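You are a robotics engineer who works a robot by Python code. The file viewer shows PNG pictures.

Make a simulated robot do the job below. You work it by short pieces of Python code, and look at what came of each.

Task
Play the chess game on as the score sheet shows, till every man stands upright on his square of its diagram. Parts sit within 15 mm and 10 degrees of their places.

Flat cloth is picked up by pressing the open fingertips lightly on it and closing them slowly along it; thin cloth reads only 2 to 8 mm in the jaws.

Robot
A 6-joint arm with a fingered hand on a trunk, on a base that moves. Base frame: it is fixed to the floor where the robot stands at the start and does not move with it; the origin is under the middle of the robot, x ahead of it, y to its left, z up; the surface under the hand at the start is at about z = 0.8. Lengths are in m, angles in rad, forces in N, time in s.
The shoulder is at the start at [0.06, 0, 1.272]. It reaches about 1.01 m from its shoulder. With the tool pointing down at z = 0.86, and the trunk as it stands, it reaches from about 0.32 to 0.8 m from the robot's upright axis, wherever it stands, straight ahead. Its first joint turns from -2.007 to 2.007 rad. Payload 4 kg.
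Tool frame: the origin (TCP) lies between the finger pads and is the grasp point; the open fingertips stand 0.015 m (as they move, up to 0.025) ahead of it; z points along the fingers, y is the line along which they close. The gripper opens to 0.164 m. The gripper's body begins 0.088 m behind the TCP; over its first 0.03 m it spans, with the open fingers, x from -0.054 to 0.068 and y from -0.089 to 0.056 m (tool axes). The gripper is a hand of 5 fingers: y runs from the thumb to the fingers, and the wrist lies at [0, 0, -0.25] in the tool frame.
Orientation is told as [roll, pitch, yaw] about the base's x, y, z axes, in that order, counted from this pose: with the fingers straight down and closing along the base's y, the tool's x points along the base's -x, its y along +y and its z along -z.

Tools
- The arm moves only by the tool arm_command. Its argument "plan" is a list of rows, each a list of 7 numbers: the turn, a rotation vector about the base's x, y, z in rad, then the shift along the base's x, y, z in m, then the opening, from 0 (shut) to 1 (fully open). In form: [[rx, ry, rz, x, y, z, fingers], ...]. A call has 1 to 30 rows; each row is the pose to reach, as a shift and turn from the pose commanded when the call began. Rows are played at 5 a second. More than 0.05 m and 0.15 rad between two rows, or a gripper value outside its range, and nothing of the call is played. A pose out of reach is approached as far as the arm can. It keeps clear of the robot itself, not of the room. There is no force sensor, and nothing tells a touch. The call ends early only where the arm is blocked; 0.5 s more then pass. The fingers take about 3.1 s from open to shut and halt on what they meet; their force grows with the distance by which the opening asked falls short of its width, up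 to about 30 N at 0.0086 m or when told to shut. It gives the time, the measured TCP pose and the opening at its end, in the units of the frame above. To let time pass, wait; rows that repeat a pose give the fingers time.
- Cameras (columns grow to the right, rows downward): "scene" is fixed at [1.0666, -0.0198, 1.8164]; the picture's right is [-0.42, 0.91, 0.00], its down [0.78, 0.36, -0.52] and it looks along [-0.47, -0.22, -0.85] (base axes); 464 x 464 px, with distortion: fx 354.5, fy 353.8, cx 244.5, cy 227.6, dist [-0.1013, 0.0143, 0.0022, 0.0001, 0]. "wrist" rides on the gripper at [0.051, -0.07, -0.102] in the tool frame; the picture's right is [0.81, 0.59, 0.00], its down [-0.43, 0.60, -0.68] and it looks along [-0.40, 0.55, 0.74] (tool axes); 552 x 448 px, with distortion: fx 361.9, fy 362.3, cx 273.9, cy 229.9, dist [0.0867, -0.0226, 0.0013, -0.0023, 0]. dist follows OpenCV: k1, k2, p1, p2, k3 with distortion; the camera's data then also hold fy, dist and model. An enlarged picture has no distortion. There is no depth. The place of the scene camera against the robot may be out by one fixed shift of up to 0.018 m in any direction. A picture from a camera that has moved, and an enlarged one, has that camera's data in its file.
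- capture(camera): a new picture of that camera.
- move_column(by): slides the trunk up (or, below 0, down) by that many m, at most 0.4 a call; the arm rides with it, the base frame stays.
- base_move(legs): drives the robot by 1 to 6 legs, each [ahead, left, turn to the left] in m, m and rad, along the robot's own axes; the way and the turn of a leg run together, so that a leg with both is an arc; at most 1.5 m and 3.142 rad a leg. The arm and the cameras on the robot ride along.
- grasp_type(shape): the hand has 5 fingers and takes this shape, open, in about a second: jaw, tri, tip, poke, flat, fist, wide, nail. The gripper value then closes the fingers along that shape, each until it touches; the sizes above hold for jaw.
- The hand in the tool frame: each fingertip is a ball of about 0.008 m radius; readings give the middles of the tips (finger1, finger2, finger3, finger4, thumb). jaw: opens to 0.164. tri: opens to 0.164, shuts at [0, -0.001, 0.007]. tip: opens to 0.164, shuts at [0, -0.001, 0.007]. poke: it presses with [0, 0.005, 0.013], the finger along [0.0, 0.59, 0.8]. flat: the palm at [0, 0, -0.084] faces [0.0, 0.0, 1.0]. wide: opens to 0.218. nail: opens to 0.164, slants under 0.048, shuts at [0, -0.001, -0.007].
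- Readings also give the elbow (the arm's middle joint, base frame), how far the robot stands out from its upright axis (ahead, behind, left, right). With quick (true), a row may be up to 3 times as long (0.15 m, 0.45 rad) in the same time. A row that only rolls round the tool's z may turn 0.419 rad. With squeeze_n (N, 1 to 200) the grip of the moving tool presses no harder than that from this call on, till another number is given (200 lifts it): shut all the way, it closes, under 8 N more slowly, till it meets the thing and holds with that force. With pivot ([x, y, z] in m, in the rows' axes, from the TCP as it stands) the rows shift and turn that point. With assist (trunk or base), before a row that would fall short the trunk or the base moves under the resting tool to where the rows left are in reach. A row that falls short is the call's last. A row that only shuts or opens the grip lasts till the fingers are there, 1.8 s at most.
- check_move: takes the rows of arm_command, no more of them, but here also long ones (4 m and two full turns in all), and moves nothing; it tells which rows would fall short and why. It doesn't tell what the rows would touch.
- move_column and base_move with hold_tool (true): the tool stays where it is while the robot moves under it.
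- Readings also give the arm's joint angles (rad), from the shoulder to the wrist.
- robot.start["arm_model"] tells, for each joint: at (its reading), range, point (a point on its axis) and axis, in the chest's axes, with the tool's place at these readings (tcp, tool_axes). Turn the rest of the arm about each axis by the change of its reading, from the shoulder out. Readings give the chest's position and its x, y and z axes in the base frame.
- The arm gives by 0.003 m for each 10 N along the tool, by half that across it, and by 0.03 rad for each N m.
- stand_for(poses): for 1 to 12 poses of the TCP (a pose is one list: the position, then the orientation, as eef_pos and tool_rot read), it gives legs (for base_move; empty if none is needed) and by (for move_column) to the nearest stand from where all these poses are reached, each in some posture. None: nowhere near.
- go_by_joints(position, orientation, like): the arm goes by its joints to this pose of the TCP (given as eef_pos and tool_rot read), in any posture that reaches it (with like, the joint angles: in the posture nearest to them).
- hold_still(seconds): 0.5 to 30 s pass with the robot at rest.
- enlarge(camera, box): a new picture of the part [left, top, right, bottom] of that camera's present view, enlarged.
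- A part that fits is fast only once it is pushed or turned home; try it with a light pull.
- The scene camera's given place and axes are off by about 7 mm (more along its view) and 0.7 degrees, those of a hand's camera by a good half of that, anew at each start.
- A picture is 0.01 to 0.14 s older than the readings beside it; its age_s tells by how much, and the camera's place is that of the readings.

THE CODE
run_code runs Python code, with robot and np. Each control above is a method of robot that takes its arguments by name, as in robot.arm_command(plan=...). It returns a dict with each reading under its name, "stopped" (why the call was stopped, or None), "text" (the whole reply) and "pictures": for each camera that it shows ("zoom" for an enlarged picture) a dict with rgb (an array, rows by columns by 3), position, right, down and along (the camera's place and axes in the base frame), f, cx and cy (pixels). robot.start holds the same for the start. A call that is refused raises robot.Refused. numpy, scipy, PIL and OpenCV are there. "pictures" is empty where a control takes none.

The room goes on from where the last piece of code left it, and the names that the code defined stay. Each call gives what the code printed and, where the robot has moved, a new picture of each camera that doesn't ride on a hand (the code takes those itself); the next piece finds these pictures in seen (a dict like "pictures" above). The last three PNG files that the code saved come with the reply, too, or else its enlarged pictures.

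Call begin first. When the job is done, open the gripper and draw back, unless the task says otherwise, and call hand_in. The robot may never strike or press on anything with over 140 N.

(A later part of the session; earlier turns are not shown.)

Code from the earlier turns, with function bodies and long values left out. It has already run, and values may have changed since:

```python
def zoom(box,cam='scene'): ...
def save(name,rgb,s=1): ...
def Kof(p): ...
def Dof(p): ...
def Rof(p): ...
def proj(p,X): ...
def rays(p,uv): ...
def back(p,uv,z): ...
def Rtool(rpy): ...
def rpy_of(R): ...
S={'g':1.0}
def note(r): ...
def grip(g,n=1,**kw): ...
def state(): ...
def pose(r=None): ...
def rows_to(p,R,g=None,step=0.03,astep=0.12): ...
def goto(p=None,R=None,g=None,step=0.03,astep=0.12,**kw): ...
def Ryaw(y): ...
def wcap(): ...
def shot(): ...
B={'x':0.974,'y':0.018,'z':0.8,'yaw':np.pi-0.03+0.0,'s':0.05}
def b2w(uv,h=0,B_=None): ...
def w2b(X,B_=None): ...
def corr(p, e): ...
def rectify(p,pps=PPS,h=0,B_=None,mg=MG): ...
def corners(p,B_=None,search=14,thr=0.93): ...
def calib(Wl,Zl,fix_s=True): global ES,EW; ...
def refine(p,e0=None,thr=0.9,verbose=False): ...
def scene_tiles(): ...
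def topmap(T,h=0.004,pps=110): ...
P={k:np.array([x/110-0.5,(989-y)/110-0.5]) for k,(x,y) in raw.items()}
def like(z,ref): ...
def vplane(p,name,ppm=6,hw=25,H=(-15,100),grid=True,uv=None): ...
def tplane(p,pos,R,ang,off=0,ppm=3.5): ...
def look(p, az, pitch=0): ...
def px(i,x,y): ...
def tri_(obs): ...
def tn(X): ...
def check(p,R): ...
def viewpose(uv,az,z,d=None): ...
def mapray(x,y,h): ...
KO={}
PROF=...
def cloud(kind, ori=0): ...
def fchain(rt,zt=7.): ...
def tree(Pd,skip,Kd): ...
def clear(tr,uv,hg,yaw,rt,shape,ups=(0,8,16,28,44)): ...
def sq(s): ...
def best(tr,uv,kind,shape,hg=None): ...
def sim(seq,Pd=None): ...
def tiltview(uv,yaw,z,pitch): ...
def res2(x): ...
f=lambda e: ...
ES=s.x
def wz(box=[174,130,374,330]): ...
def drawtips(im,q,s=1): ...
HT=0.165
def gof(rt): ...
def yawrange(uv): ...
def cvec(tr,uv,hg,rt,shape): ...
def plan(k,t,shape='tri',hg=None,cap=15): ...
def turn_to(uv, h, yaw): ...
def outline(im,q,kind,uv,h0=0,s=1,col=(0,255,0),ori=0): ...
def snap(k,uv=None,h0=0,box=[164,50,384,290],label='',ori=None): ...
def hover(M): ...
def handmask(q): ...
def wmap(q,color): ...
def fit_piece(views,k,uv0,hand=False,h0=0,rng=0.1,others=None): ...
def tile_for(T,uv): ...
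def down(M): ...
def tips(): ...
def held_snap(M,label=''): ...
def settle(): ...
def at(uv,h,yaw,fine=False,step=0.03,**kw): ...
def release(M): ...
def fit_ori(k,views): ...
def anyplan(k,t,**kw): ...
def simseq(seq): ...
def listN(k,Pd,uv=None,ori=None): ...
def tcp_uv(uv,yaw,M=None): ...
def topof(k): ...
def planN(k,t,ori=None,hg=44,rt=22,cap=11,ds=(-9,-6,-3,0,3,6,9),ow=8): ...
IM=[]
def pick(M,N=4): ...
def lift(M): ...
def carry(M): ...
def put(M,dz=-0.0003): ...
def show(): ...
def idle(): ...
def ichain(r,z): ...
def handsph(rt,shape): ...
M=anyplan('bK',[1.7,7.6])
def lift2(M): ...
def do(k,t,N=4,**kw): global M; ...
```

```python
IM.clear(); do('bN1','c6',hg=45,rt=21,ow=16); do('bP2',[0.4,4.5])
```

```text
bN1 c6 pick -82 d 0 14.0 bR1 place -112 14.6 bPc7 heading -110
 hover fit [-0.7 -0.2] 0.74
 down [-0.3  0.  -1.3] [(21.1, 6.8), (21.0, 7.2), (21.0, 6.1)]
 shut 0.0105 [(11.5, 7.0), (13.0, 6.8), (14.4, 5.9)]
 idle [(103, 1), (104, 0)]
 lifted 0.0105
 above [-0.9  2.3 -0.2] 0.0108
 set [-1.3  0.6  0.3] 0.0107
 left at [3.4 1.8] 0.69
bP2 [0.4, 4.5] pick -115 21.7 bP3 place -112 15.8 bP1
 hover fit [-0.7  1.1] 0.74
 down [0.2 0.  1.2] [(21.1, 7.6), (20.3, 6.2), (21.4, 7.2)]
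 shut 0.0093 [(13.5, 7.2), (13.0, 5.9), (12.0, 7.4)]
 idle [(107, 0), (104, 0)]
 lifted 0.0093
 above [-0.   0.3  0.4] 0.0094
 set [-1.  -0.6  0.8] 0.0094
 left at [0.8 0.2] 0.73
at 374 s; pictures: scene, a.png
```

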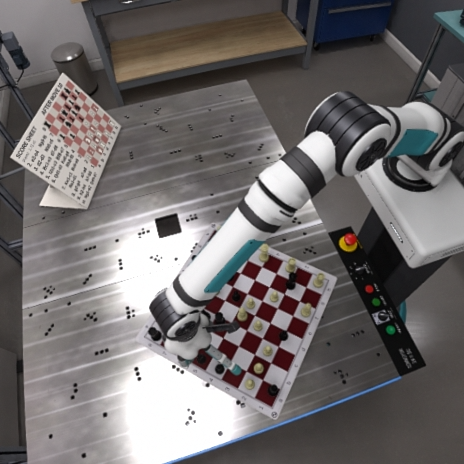

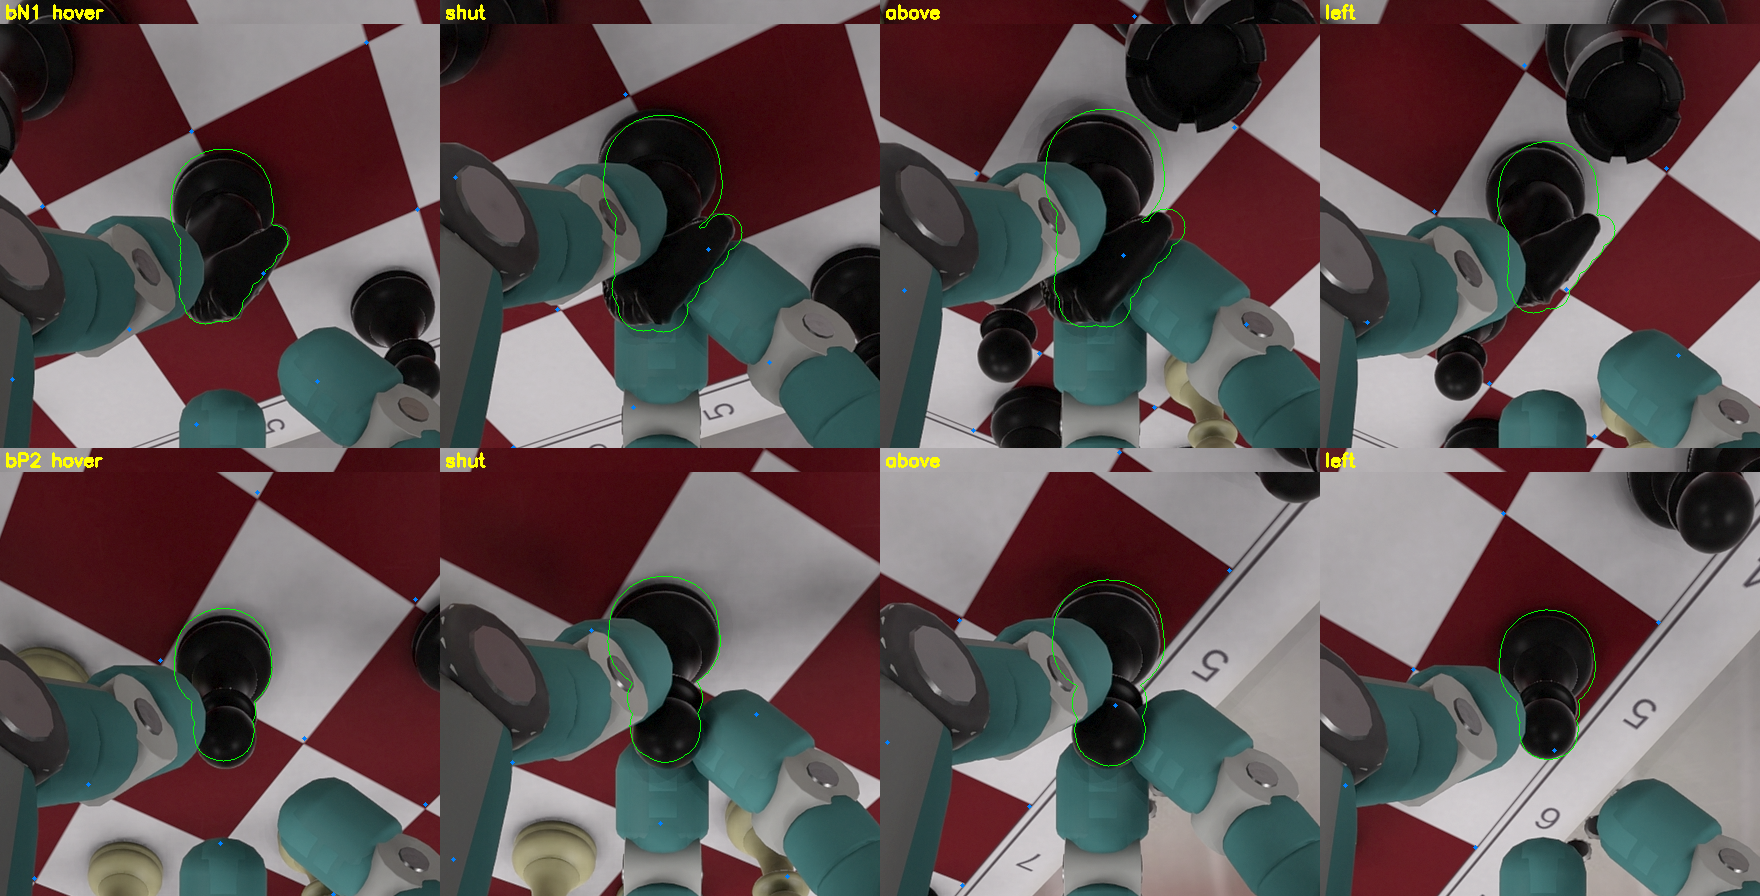

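```python
IM.clear(); do('wB1','e3'); do('wK',[1.4,3.8],N=5)
```

```text
wB1 e3 pick -7 19.4 wP1 place 23 13.6 wPf3
 hover fit [ 0.7 -0.2] 0.86
 down [ 1.1 -0.3  1.3] [(24.2, 5.8), (23.2, 7.0), (23.1, 7.2)]
 shut 0.0103 [(13.8, 7.3), (12.7, 7.0), (14.3, 7.1)]
 idle [(107, -1), (107, -1)]
 lifted 0.0106
 above [ 1.2  0.  -0. ] 0.0107
 set [-0.6  1.3  2.5] 0.0107
 left at [0.2 1.4] 0.88
wK [1.4, 3.8] pick -28 18.1 bN2 place -28 16.8 bP1
 hover fit [ 0.2 -2. ] 0.92
 down [1.1 0.9 0.9] [(26.0, 7.3), (25.8, 6.7), (26.4, 6.8)]
 shut 0.012 [(15.2, 5.5), (13.2, 7.2), (13.1, 7.0)]
 idle [(107, -1), (102, 1)]
 lifted 0.011
 above [-0.4 -1.  -0.3] 0.0108
 set [-1.  -1.1 -0.4] 0.0108
 left at [-0.6  2. ] 0.73
at 425 s; pictures: scene, a.png
```

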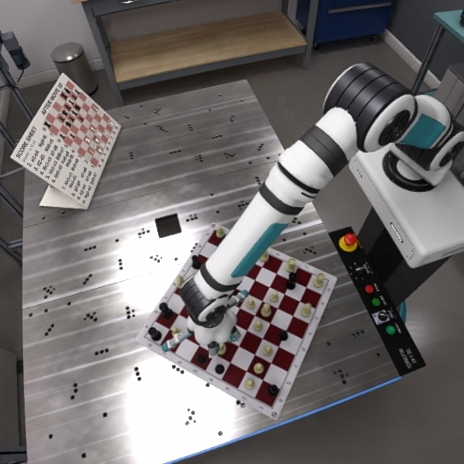

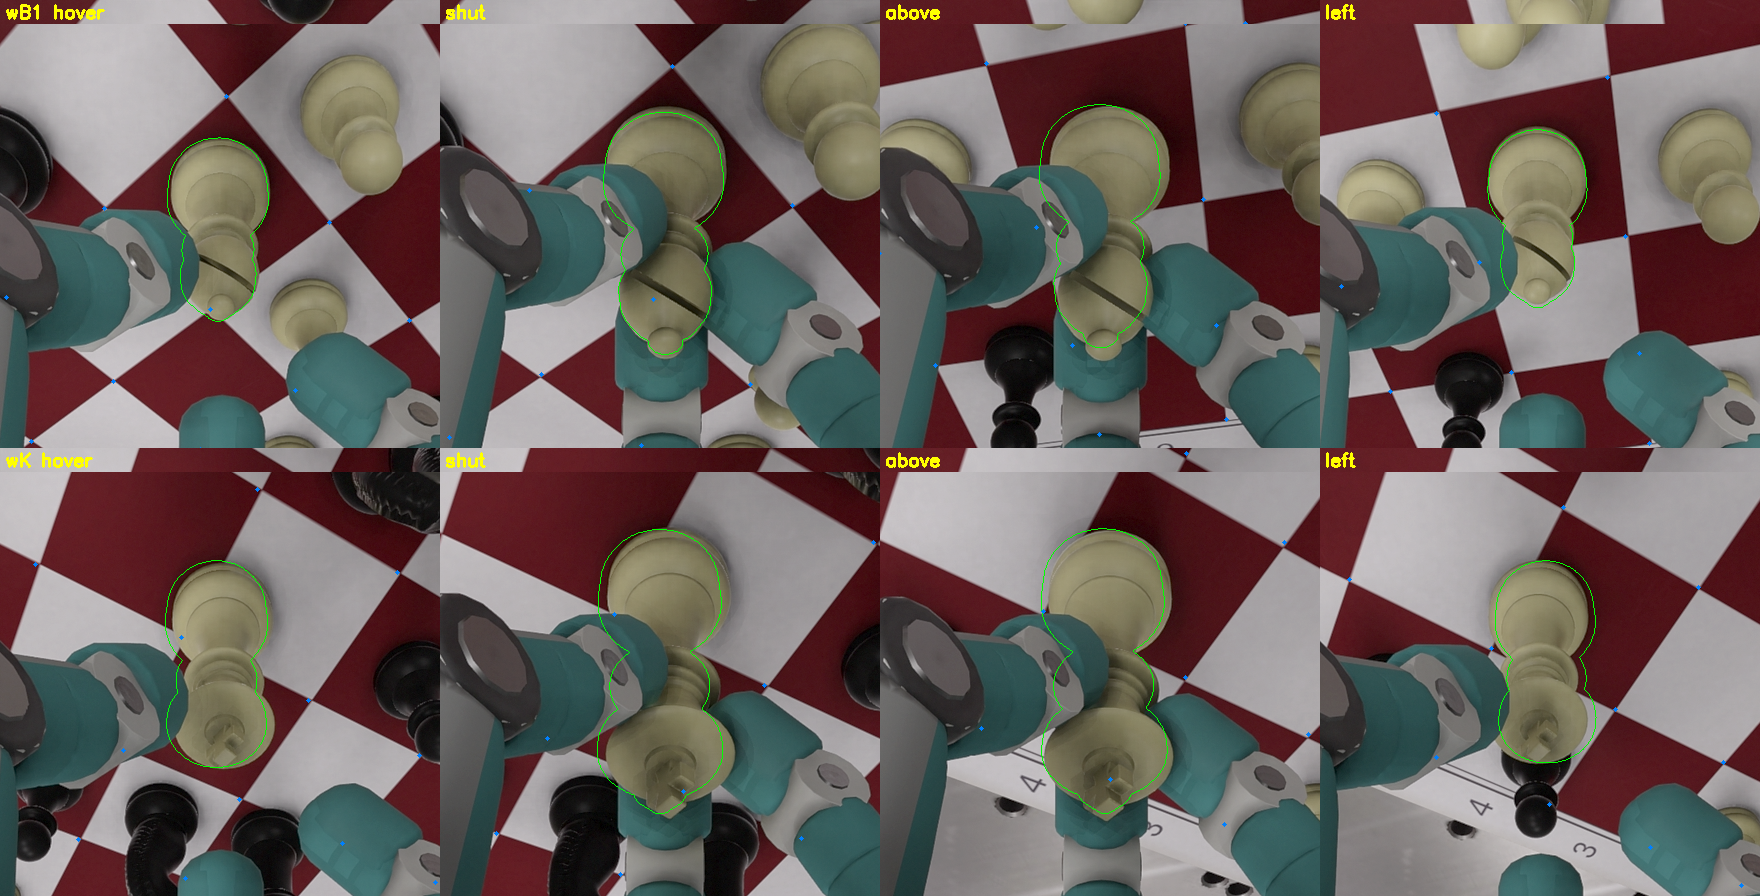

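```python
def put(M,dz=-0.0004):
    k=M['k']; t=tcp_uv(M['uv'],M['y2'],M); e=pose()[0][2]-B['z']-M['hgrasp']-dz
    goto(S['cmd'][0]-[0,0,e],step=0.003); settle(); e=pose()[0][2]-B['z']-M['hgrasp']
    if e>0.0009: goto(S['cmd'][0]-[0,0,e],step=0.003); settle()
    print(' set',((pose()[0]-b2w(t,M['hgrasp'])[0])*1000).round(1),S['r']['grip_width'])
    release(M); grip(S['g'],1); P[k]=M['uv'].copy()
    if 'o2' in M: KO[k]=M['o2']
    if min(t[0] for t in tips())<M['rt']-2.5: print(tips()); grip(S['g'],3)
    at(t,topof(k)+0.026,M['y2'],step=0.009); settle()
    IM.append(snap(k,label='left',box=[154,0,394,250]))
    u,s_=fit_piece([S['z']],k,P[k],hand=True,others=P); d=(u-P[k])*50; print(' left at',d.round(1),round(s_,2)); 
    if np.linalg.norm(d)>7 or s_<0.35: raise RuntimeError('check the placed man')
    P[k]=P[k]+0.7*(u-P[k]); at(t,HT,M['y2'])
def survey(update=True):
    at(w2b(S['cmd'][0])[0],0.22,S['yaw']); turn_to([12.5,6.5],0.25,float(np.clip(S['yaw'],-4.5,-0.5)))
    T=[refine(t,ES) for t in scene_tiles()]; out=[]
    for k in P:
        u,s_=fit_piece([tile_for(T,P[k])],k,P[k],others=P); d=(u-P[k])*50
        if np.linalg.norm(d)>2 or s_<0.65: out.append((k,d.round(1),round(s_,2)))
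        if update and np.linalg.norm(d)<5: P[k]=(P[k]+u)/2
    print('differences:',out)
    ims=[rectify(t,110,0.004,mg=0.5) for t in T]; n=ims[0].shape[0]; m=n//2
    o=ims[0].copy(); o[:m,m:]=ims[1][:m,m:]; o[m:,:m]=ims[2][m:,:m]; o[m:,m:]=ims[3][m:,m:]
    save('b.png',(255*(o[::-1]/255.)**0.7).astype(np.uint8)); return T
IM.clear(); do('bP3','d6'); T=survey()
```

```text
bP3 d6 pick -160 15.2 wPc2 place -187 13.3 bR1
 hover fit [-0.6 -0.3] 0.8
 down [-0.8  0.4  0.1] [(20.2, 6.4), (20.8, 6.4), (21.9, 6.8)]
 shut 0.0092 [(13.4, 6.6), (10.9, 7.1), (13.2, 6.5)]
 idle [(103, 1), (104, 0)]
 lifted 0.0094
 above [ 0.  -0.1 -0.7] 0.0089
 set [0.3 1.2 0. ] 0.0094
 left at [-0.5 -1.6] 0.75
differences: [('bN1', array([ 2.5, -0.3]), 0.87)]
at 456 s; pictures: scene, a.png, b.png
```

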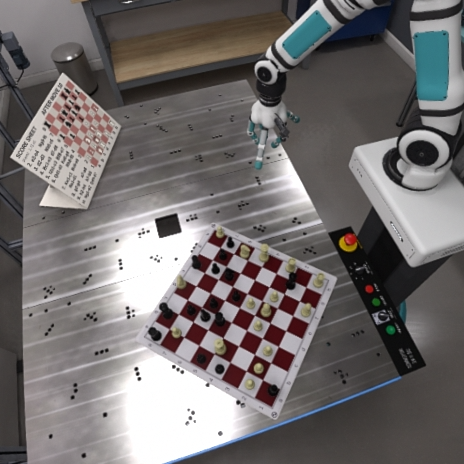

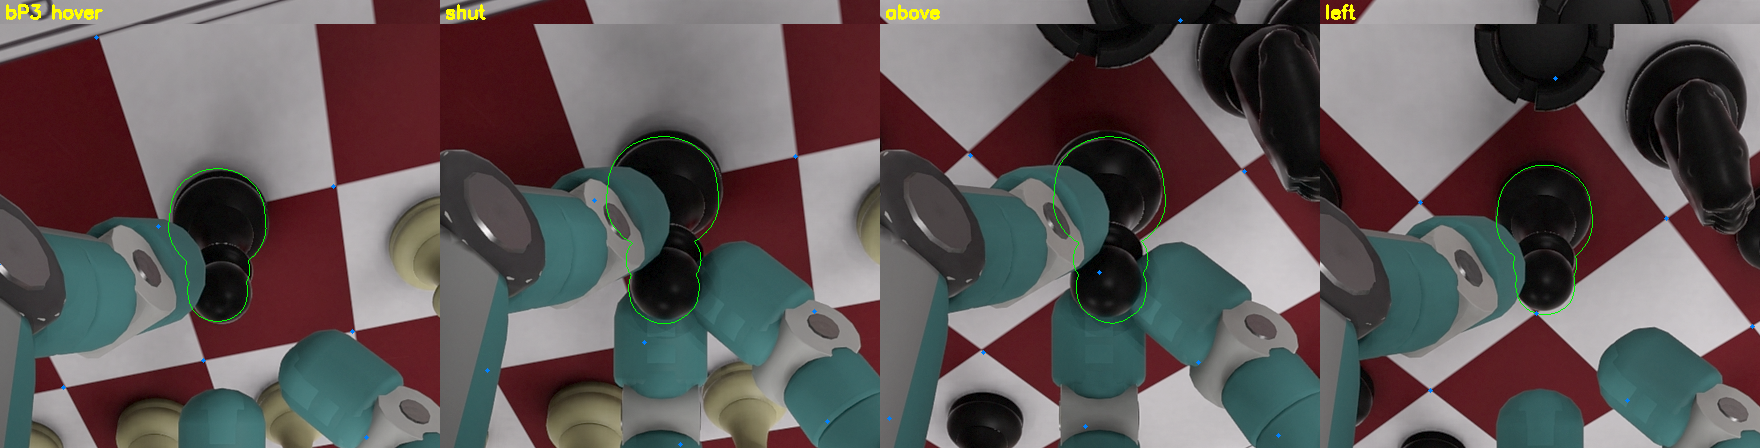

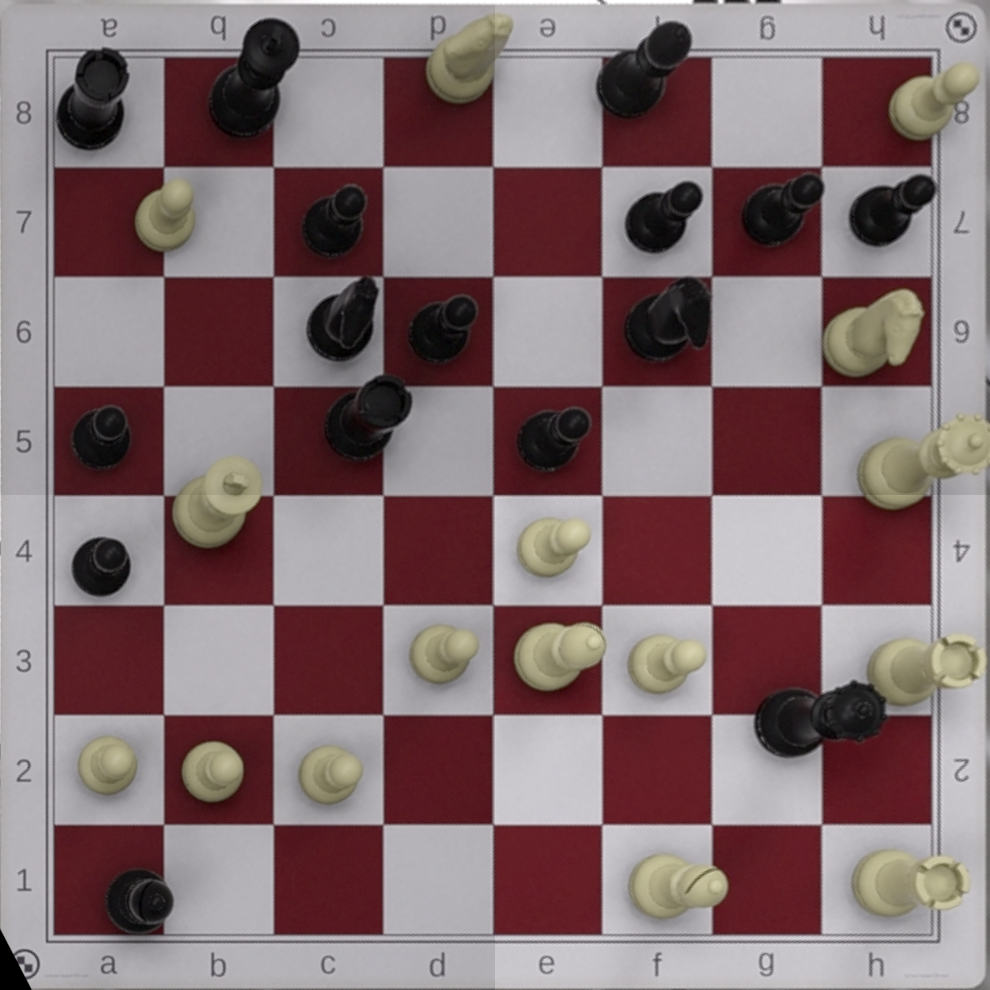

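```python
Pf=dict(P)
for k in ['wN2','bN1','bN2']:
    o,n=fit_ori(k,[tile_for(T,P[k])]); print(k,np.degrees(KO[k]).round(),np.degrees(o).round()); KO[k]=o
IM.clear(); do('wN2','c3',hg=45,rt=21,ow=14); do('bB1','e7')
```

```text
wN2 -93.0 -80.0
bN1 -110.0 -111.0
bN2 -80.0 -73.0
wN2 c3 pick -262 d 0 11.7 bPg7 place -100 10.5 wP4 heading 82
 hover fit [0.9 1.2] 0.79
 down [-0.7  1.7  0.3] [(20.7, 7.4), (21.1, 6.6), (20.7, 6.8)]
 shut 0.0087 [(12.5, 6.9), (13.4, 7.1), (13.4, 7.8)]
 idle [(105, 0), (103, 0)]
 lifted 0.0086
 above [ 1.9 -0.5  0.7] 0.0083
 set [0.9 0.1 0.7] 0.0083
 left at [ 0.4 -0.2] 0.81
bB1 e7 pick -127 22.5 wN1 place -130 15.5 bPf7
 hover fit [-2.1  0.8] 0.75
 down [-1.2  0.6 -0. ] [(21.8, 6.8), (22.4, 7.3), (22.9, 7.1)]
 shut 0.013 [(14.0, 7.2), (15.3, 5.8), (13.9, 6.0)]
 idle [(107, -2), (105, 0)]
 lifted 0.0128
 above [-0.6 -0.1 -1.4] 0.0123
 set [ 0.9  0.7 -0.6] 0.0123
 left at [0.9 0.9] 0.77
at 511 s; pictures: scene, a.png
```

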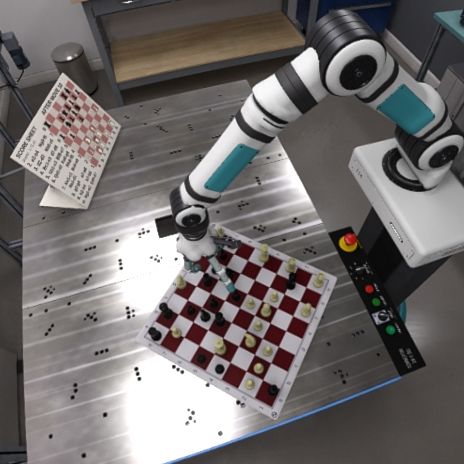

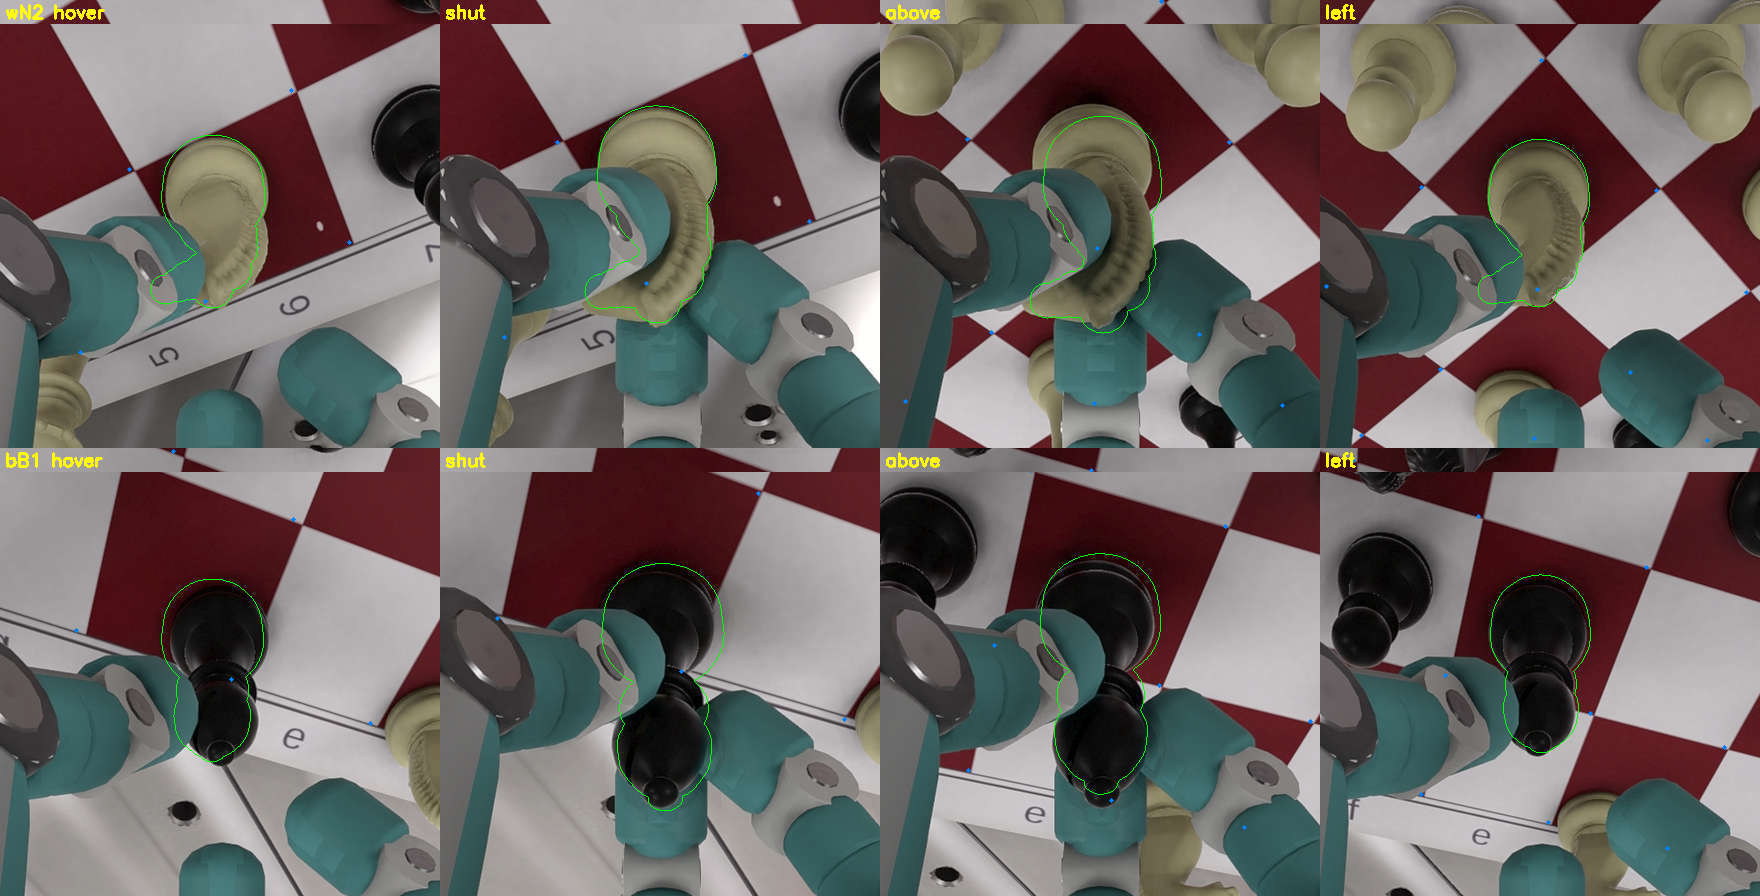

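```python
IM.clear(); do('wQ',[3.47,1.54],N=5); do('bK','g8',N=5)
```

```text
wQ [3.47, 1.54] pick -175 33.7 wPf3 place -175 18.1 wP4
 hover fit [0.  0.6] 0.83
 down [ 0.5 -0.3 -1.1] [(26.2, 6.9), (26.6, 6.0), (26.2, 6.9)]
 shut 0.0111 [(13.4, 6.8), (14.9, 7.0), (14.3, 7.2)]
 idle [(102, 1), (104, 0)]
 lifted 0.0108
 above [-0.4  0.5  0.7] 0.0107
 set [-1.  -0.1 -0.6] 0.011
 left at [ 2.6 -1.6] 0.74
bK g8 pick -112 19.3 bRa8 place -112 30.9 wP2
 hover fit [-1.1 -0.5] 0.86
 down [ 0.5  0.9 -1.3] [(26.4, 7.8), (26.2, 7.4), (26.3, 7.0)]
 shut 0.0107 [(13.2, 6.7), (15.1, 6.5), (13.3, 7.8)]
 idle [(101, 2), (103, 1)]
 lifted 0.0107
 above [ 1.4 -0.7  1.8] 0.0109
 set [ 0.  -0.4 -0.2] 0.0109
 left at [2.4 2.4] 0.75
at 564 s; pictures: scene, a.png
```

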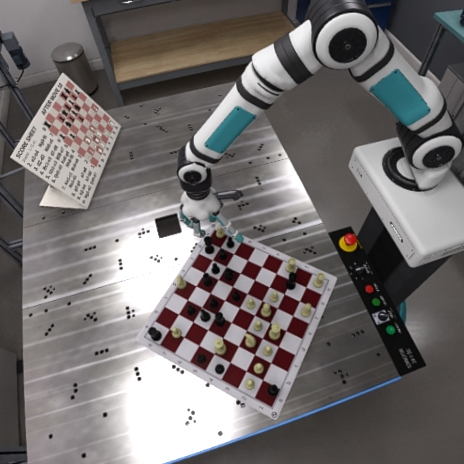

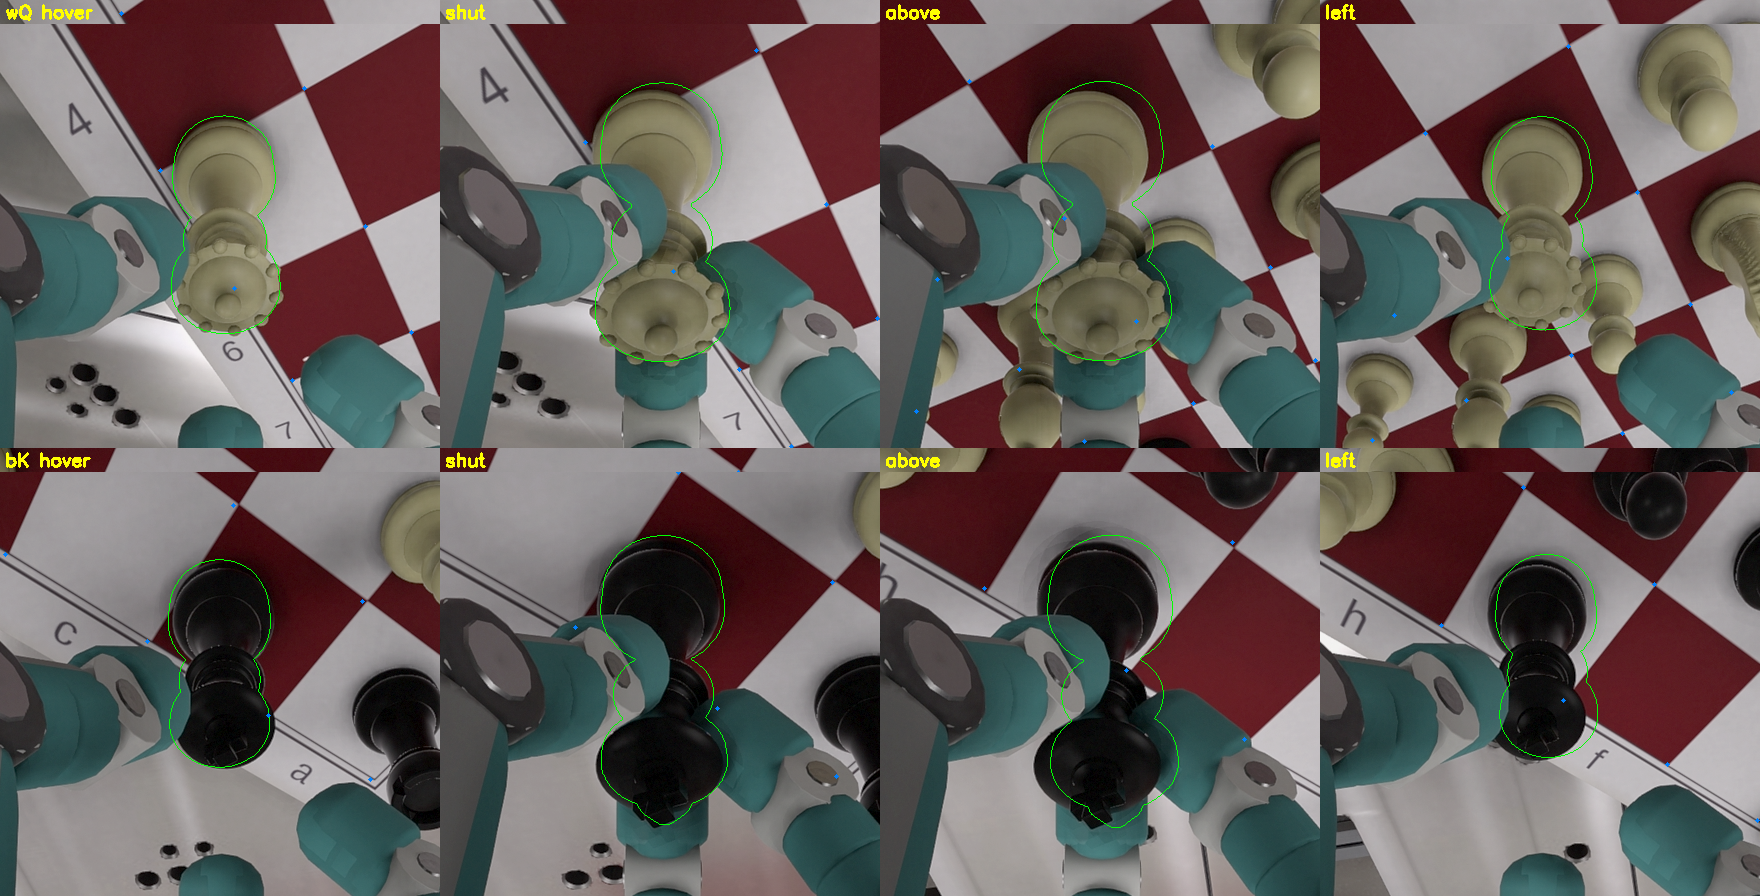

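```python
IM.clear(); M=anyplan('bR1','f8',hg=50)
try:
    pick(M,N=5); print(idle()); goto(S['cmd'][0]+[0,0,0.012],step=0.004); settle(); IM.append(held_snap(M,'lifted')); print(tips(),S['r']['grip_width'])
finally: show()
```

```text
bR1 f8 pick -247 9.4 wN2 place -136 14.9 bK
 hover fit [0.7 0.7] 0.82
 down [ 0.4  0.  -0. ] [(23.8, 6.0), (25.1, 6.7), (25.2, 7.3)]
 shut 0.0175 [(19.0, 7.2), (18.6, 7.8), (16.5, 7.4)]
[(108, -2), (103, 1)]
[(19.0, 7.2), (18.6, 7.8), (16.5, 7.4)] 0.0175
at 576 s; pictures: scene, a.png
```

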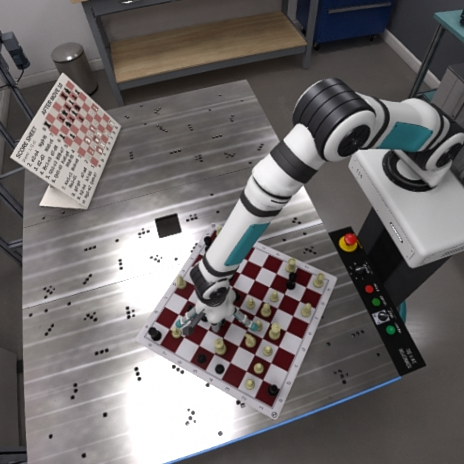

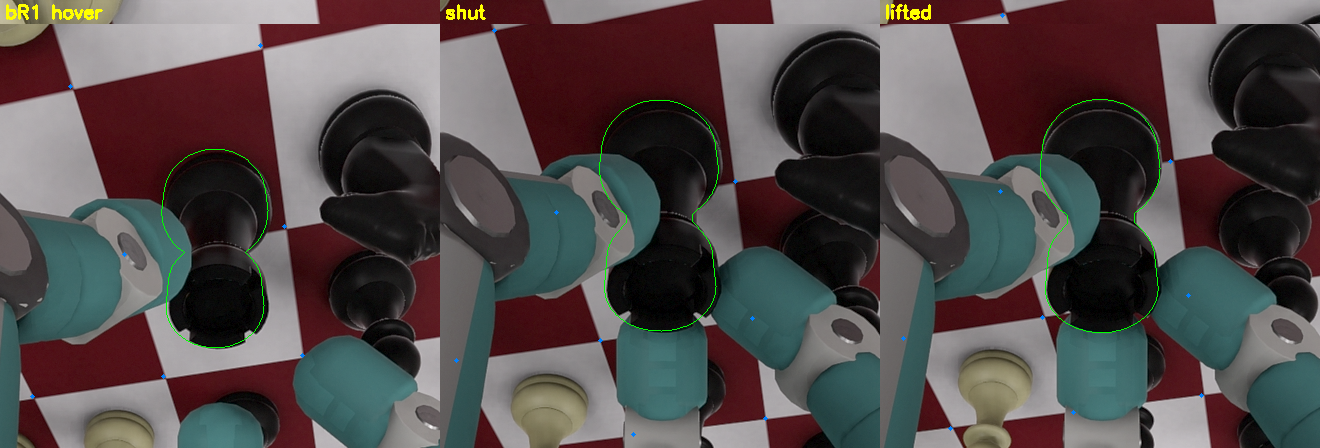

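```python
IM.clear()
try: lift2(M); carry(M); put(M)
finally: show()
do('wK',[2.46,0.5],N=5)
```

```text
lifted 0.0176
 above [ 1.5 -0.8  1.4] 0.0178
 set [ 0.5 -1.3  0.3] 0.0173
 left at [-0.6  2.8] 0.78
wK [2.46, 0.5] pick -172 21.8 bP2 place -172 15.3 wQ
 hover fit [0.9 0.6] 0.83
 down [-0.1 -0.1 -0.7] [(26.0, 6.5), (25.9, 6.1), (25.8, 7.2)]
 shut 0.0092 [(13.6, 6.9), (15.1, 6.1), (13.1, 6.5)]
 idle [(103, 1), (101, 1)]
 lifted 0.0107
 above [ 0.7 -0.3  0.3] 0.0121
 set [-0.1  1.1  0.3] 0.0121
 left at [-0.7 -1.1] 0.8
at 616 s; pictures: scene, a.png
```

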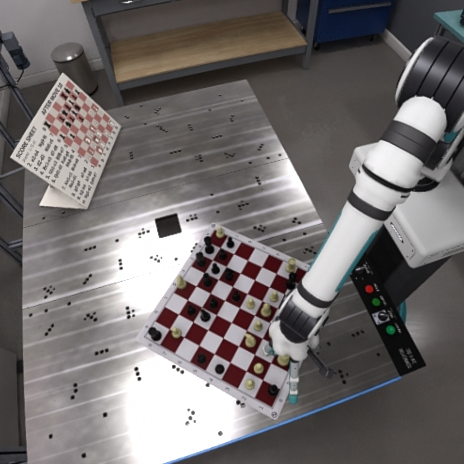

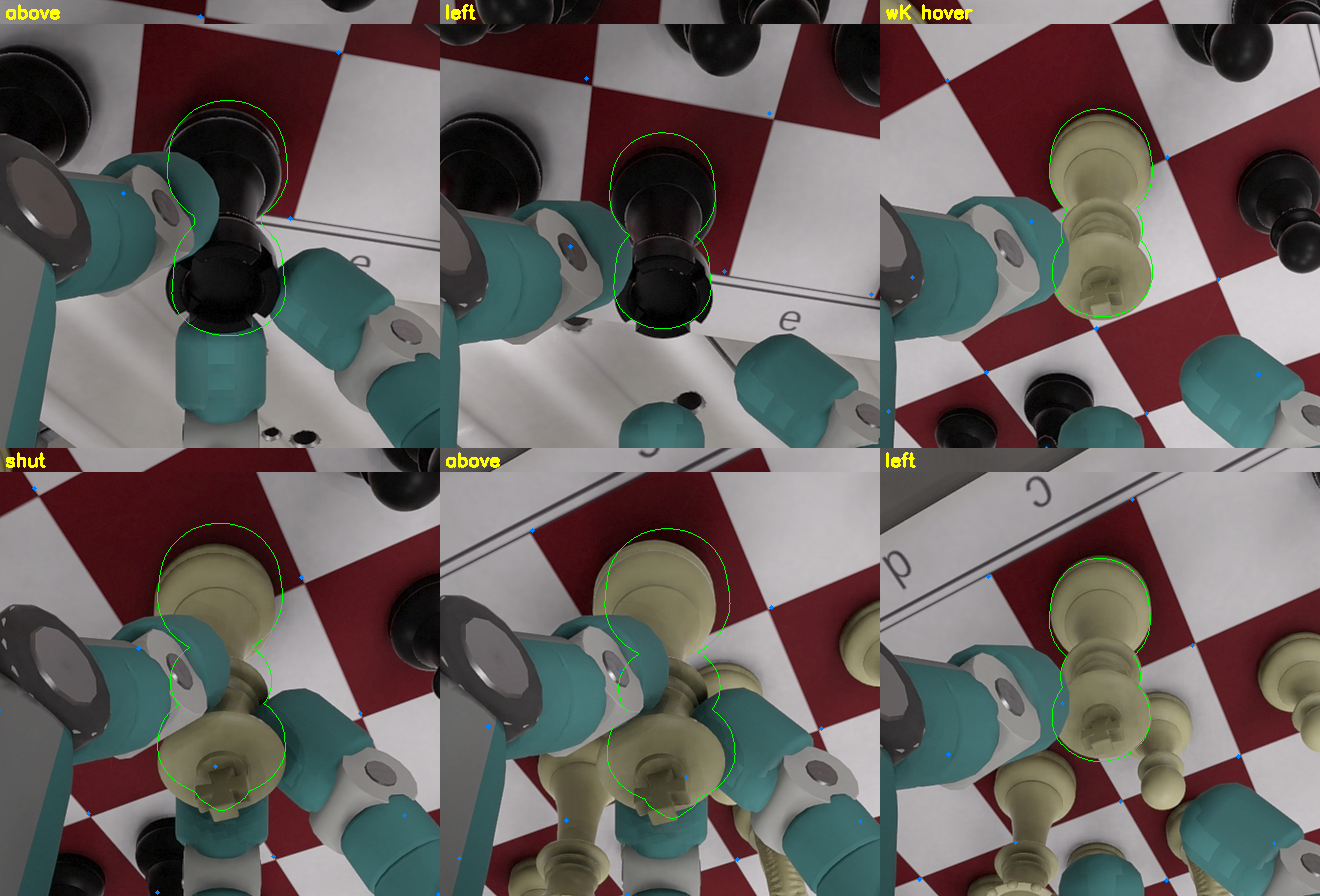

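```python
T=survey()
for t,hg,in [('d1',50),([3.55,0.45],50),([3.55,0.45],51)]:
    M=anyplan('wR1',t,hg=hg)
for h in (0.055,0.17,0.19): print(check(b2w(P['wR1'],h)[0],Ryaw(M['y1']))['text'][:80])
```

```text
differences: [('bB1', array([ 2.3, -0.2]), 0.76)]
wR1 d1 pick -151 16.1 wBf1 place -181 6.1 wQ
wR1 [3.55, 0.45] pick -151 16.1 wBf1 place -181 7.7 wQ
wR1 [3.55, 0.45] pick -151 16.5 wBf1 place -181 7.8 wQ
every row is in reach
fingertips at the last pose, as now bent (base frame): [[0
would fall short: row 1 (row 1: joint 3 at its end (1 is at the shoulder); short
would fall short: row 1 (row 1: joint 3 at its end (1 is at the shoulder); short
at 621 s; pictures: scene, b.png
```

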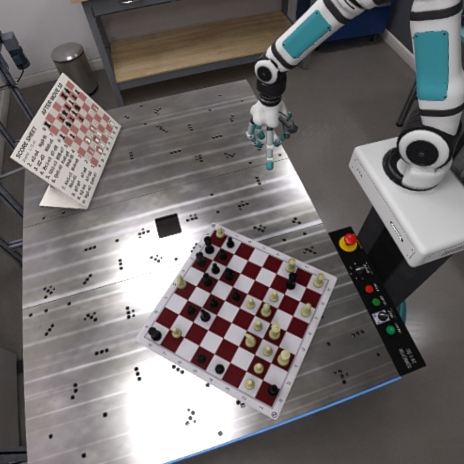

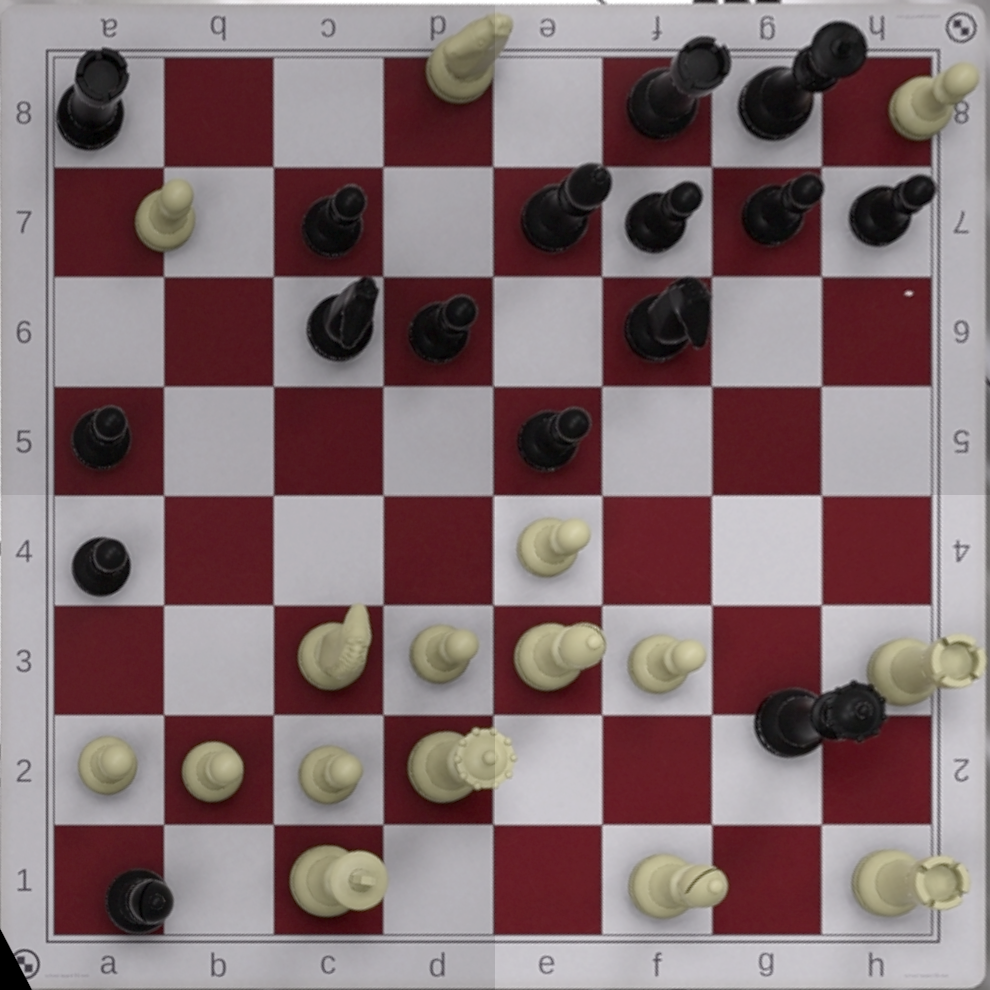

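```python
print(check(b2w(P['wR1'],0.17)[0],Ryaw(M['y1']))['text'])
note(robot.move_column(by=0.07)); settle(); S['cmd']=pose(); S['off']=np.zeros(3); print(S['r']['chest position'],S['r']['eef_pos'])
at([9,5.5],0.22,S['yaw'],fine=True); print(S['r']['chest position'])
for nm,uv,y in [('wR1',P['wR1'],M['y1']),('wP3',P['wP3'],-4),('a6',sq('a6'),-4),('bP2',P['bP2'],-4)]:
    for h in (0.04,0.17,0.185): print(nm,h,check(b2w(uv,h)[0],Ryaw(y))['text'].split('\n')[0][:120])
```

```text
would fall short: row 1 (row 1: joint 3 at its end (1 is at the shoulder); short by 0.105 m and 0.122 rad; the last pose is in reach with the trunk moved by 0.05 m; with assist the robot looks for a place from which the rows are in reach)
fingertips at the last pose, as now bent (base frame): [[0.667, -0.007, 0.982], [0.61, -0.105, 0.965], [0.584, -0.119, 0.965], [0.471, -0.116, 0.983], [0.574, -0.071, 0.965]]
[0.3405, 0.1495, 1.3424] [0.3412, -0.2928, 1.1213]
[0.341, 0.1501, 1.342]
wR1 0.04 every row is in reach
wR1 0.17 every row is in reach
wR1 0.185 every row is in reach
wP3 0.04 every row is in reach
wP3 0.17 every row is in reach
wP3 0.185 every row is in reach
a6 0.04 every row is in reach
a6 0.17 every row is in reach
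a6 0.185 every row is in reach
bP2 0.04 every row is in reach
bP2 0.17 every row is in reach
bP2 0.185 every row is in reach
at 627 s; pictures: scene
```

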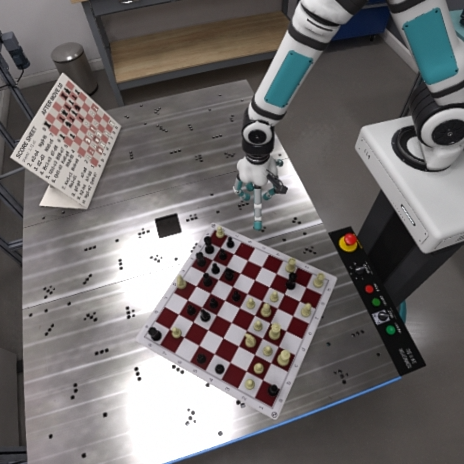

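```python
at([7.0,4.5],HT,S['yaw'],fine=True)
IM.clear(); M=anyplan('wR1',[3.55,0.45],hg=50)
try:
    pick(M,5); lift(M); carry(M)
finally: show()
save('c.png',wcap()['rgb'],1.3)
```

```text
wR1 [3.55, 0.45] pick -151 16.1 wBf1 place -181 7.7 wQ
 hover fit [-1.1 -0.2] 0.84
 down [ 1.5  0.4 -0.6] [(24.5, 6.5), (24.7, 7.5), (25.3, 7.2)]
 shut 0.0196 [(17.6, 7.1), (18.7, 5.9), (16.7, 6.3)]
OFF 0.029929136421753502 0.0017590629080988485 time_s: 641.0
eef_pos: [0.587, -0.0924, 0.9398]
tool_rot: [0.0, -0.001, -2.634]
grip_width: 0.0196
shape: tri
fingertips: [[0.0932, -0.0303, 0.0032], [0.0107, 0.014, 0.0071], [-0.0112, 0.0151, 0.0066], [-0.0933, -0.0301, 0.0033], [0.0003, -0.0167, 0.0063]]
joint angles: [-0.042, 0.668, 0.0, 2.477, 0.098, -0.003, 0.195]
elbow: [0.5614, -0.068, 1.5946]
out of reach, approached as far as the arm can: row 4 (row 4: the arm can't take that pose from this posture; short by 0.012 m and 0.0 rad)
joints allow a turn about the tool's z of: [5.585, -6.109]
trunk travel left (down, up): [-0.87, 0.12]
robot x, y, heading: [0.3396, 0.1482, -0.813]
stands out: [0.408, 0.336, 0.308, 0.32]
chest position: [0.3419, 0.1497, 1.3419]
chest axes: [[0.688, -0.7257, -0.0013], [0.7257, 0.688, -0.0009], [0.0016, -0.0003, 1.0]]
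Traceback (most recent call last):
  File "code51", line 4, in <module>
    pick(M,5); lift(M); carry(M)
               ~~~~^^^
  File "code32", line 38, in lift
    at(w2b(S['cmd'][0]+S['off'])[0],M['hgrasp']+0.112,M['y1'],step=0.02); print(' lifted',S['r']['grip_width'])
    ~~^^^^^^^^^^^^^^^^^^^^^^^^^^^^^^^^^^^^^^^^^^^^^^^^^^^^^^^^^^^^^^^^^^
  File "code28", line 4, in at
    goto(X-off,Ryaw(yaw),step=step,**kw)
    ~~~~^^^^^^^^^^^^^^^^^^^^^^^^^^^^^^^^
  File "code7", line 25, in goto
    print('OFF',e,ea,r['text']); S['cmd']=(pm,Rm); raise RuntimeError('move fell short')
                                                   ^^^^^^^^^^^^^^^^^^^^^^^^^^^^^^^^^^^^^
RuntimeError: move fell short
at 641 s; pictures: scene, a.png
```

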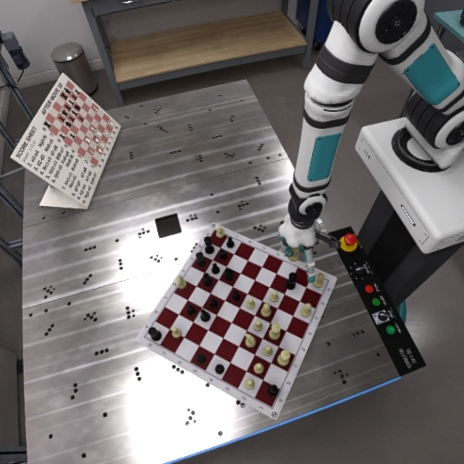

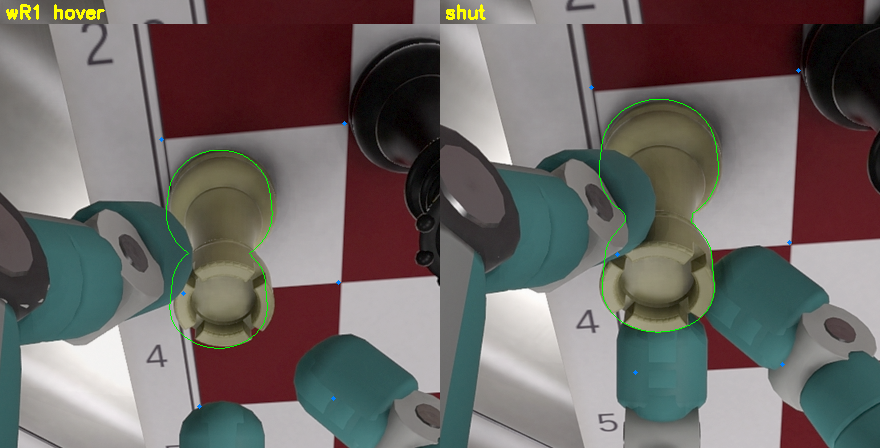

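```python
settle(); print(S['r']['eef_pos'],S['r']['joint angles'],S['r']['grip_width'])
note(robot.move_column(by=0.035)); settle(); S['cmd']=pose(); S['off']=np.zeros(3); print(S['r']['eef_pos'],S['r']['joint angles'],S['r']['grip_width'])
X=b2w([6.6,3.3],S['cmd'][0][2]-B['z'])[0]
rows=[[float(v) for v in r] for r in rows_to(X,Ryaw(M['y1']),step=0.01)]
print(robot.check_move(plan=rows)['text'])
IM.clear(); IM.append(held_snap(M,'held')); show()
```

```text
[0.587, -0.0924, 0.9397] [-0.042, 0.668, 0.0, 2.477, 0.098, -0.003, 0.195] 0.0196
[0.588, -0.0942, 0.9738] [-0.04, 0.66, 0.0, 2.48, 0.131, 0.002, 0.162] 0.0196
every row is in reach
fingertips at the last pose, as now bent (base frame): [[0.708, -0.069, 0.971], [0.656, -0.147, 0.968], [0.639, -0.159, 0.969], [0.545, -0.16, 0.972], [0.633, -0.126, 0.969]]
at 643 s; pictures: scene, a.png
```

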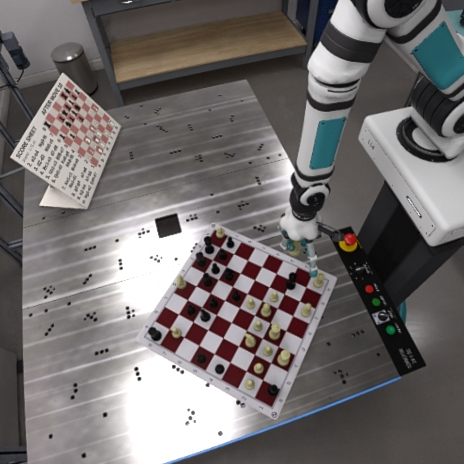

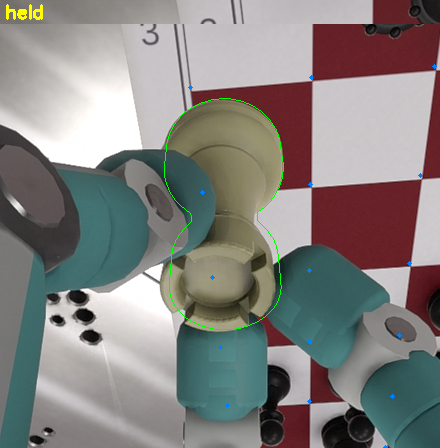

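```python
at([6.0,3.6],0.185,M['y1'],step=0.01); print(S['r']['joint angles'])
at([4.5,3.0],0.20,M['y1'],step=0.02); print(S['r']['joint angles'])
r=note(robot.move_column(by=-0.14,hold_tool=True)); settle(); print(r['text']); S['cmd']=pose(); S['off']=np.zeros(3)
IM.clear(); IM.append(held_snap(M,'held')); show()
```

```text
[-0.073, 0.688, 0.0, 2.211, -0.016, 0.244, 0.342]
[-0.236, 0.696, 0.0, 2.093, 0.003, 0.351, 0.485]
time_s: 650.5
eef_pos: [0.7459, -0.1294, 1.003]
tool_rot: [0.003, 0.0, -2.635]
grip_width: 0.0194
shape: tri
fingertips: [[0.0932, -0.0303, 0.0032], [0.0098, 0.013, 0.0075], [-0.0109, 0.0151, 0.0058], [-0.0933, -0.0301, 0.0033], [0.0003, -0.0167, 0.0063]]
joint angles: [-0.236, 0.36, 0.0, 2.143, 0.002, 0.635, 0.487]
elbow: [0.5157, 0.0191, 1.5546]
trunk travel left (down, up): [-0.765, 0.225]
robot x, y, heading: [0.3396, 0.1482, -0.813]
stands out: [0.543, 0.336, 0.308, 0.32]
chest position: [0.3418, 0.1498, 1.2392]
chest axes: [[0.688, -0.7257, -0.0012], [0.7257, 0.688, -0.0012], [0.0017, -0.0001, 1.0]]
at 651 s; pictures: scene, a.png
```

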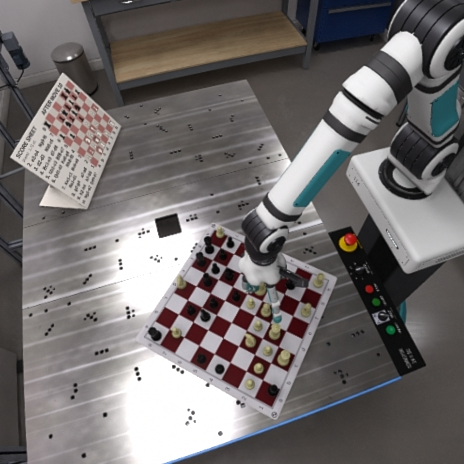

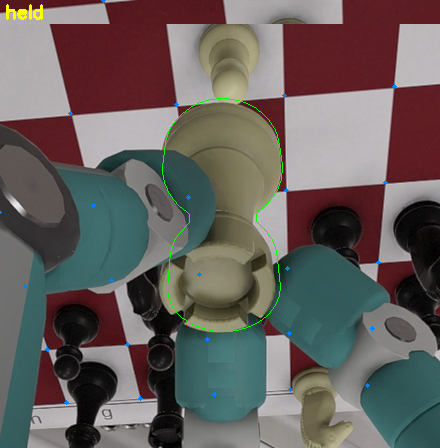

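```python
IM.clear()
try: carry(M)
finally: show()
print(idle()); save('c.png',wcap()['rgb'],1.4)
```

```text
above [ 0.1  1.1 -0.6] 0.0186
[(98, 3), (99, 3)]
at 656 s; pictures: scene, a.png, c.png
```

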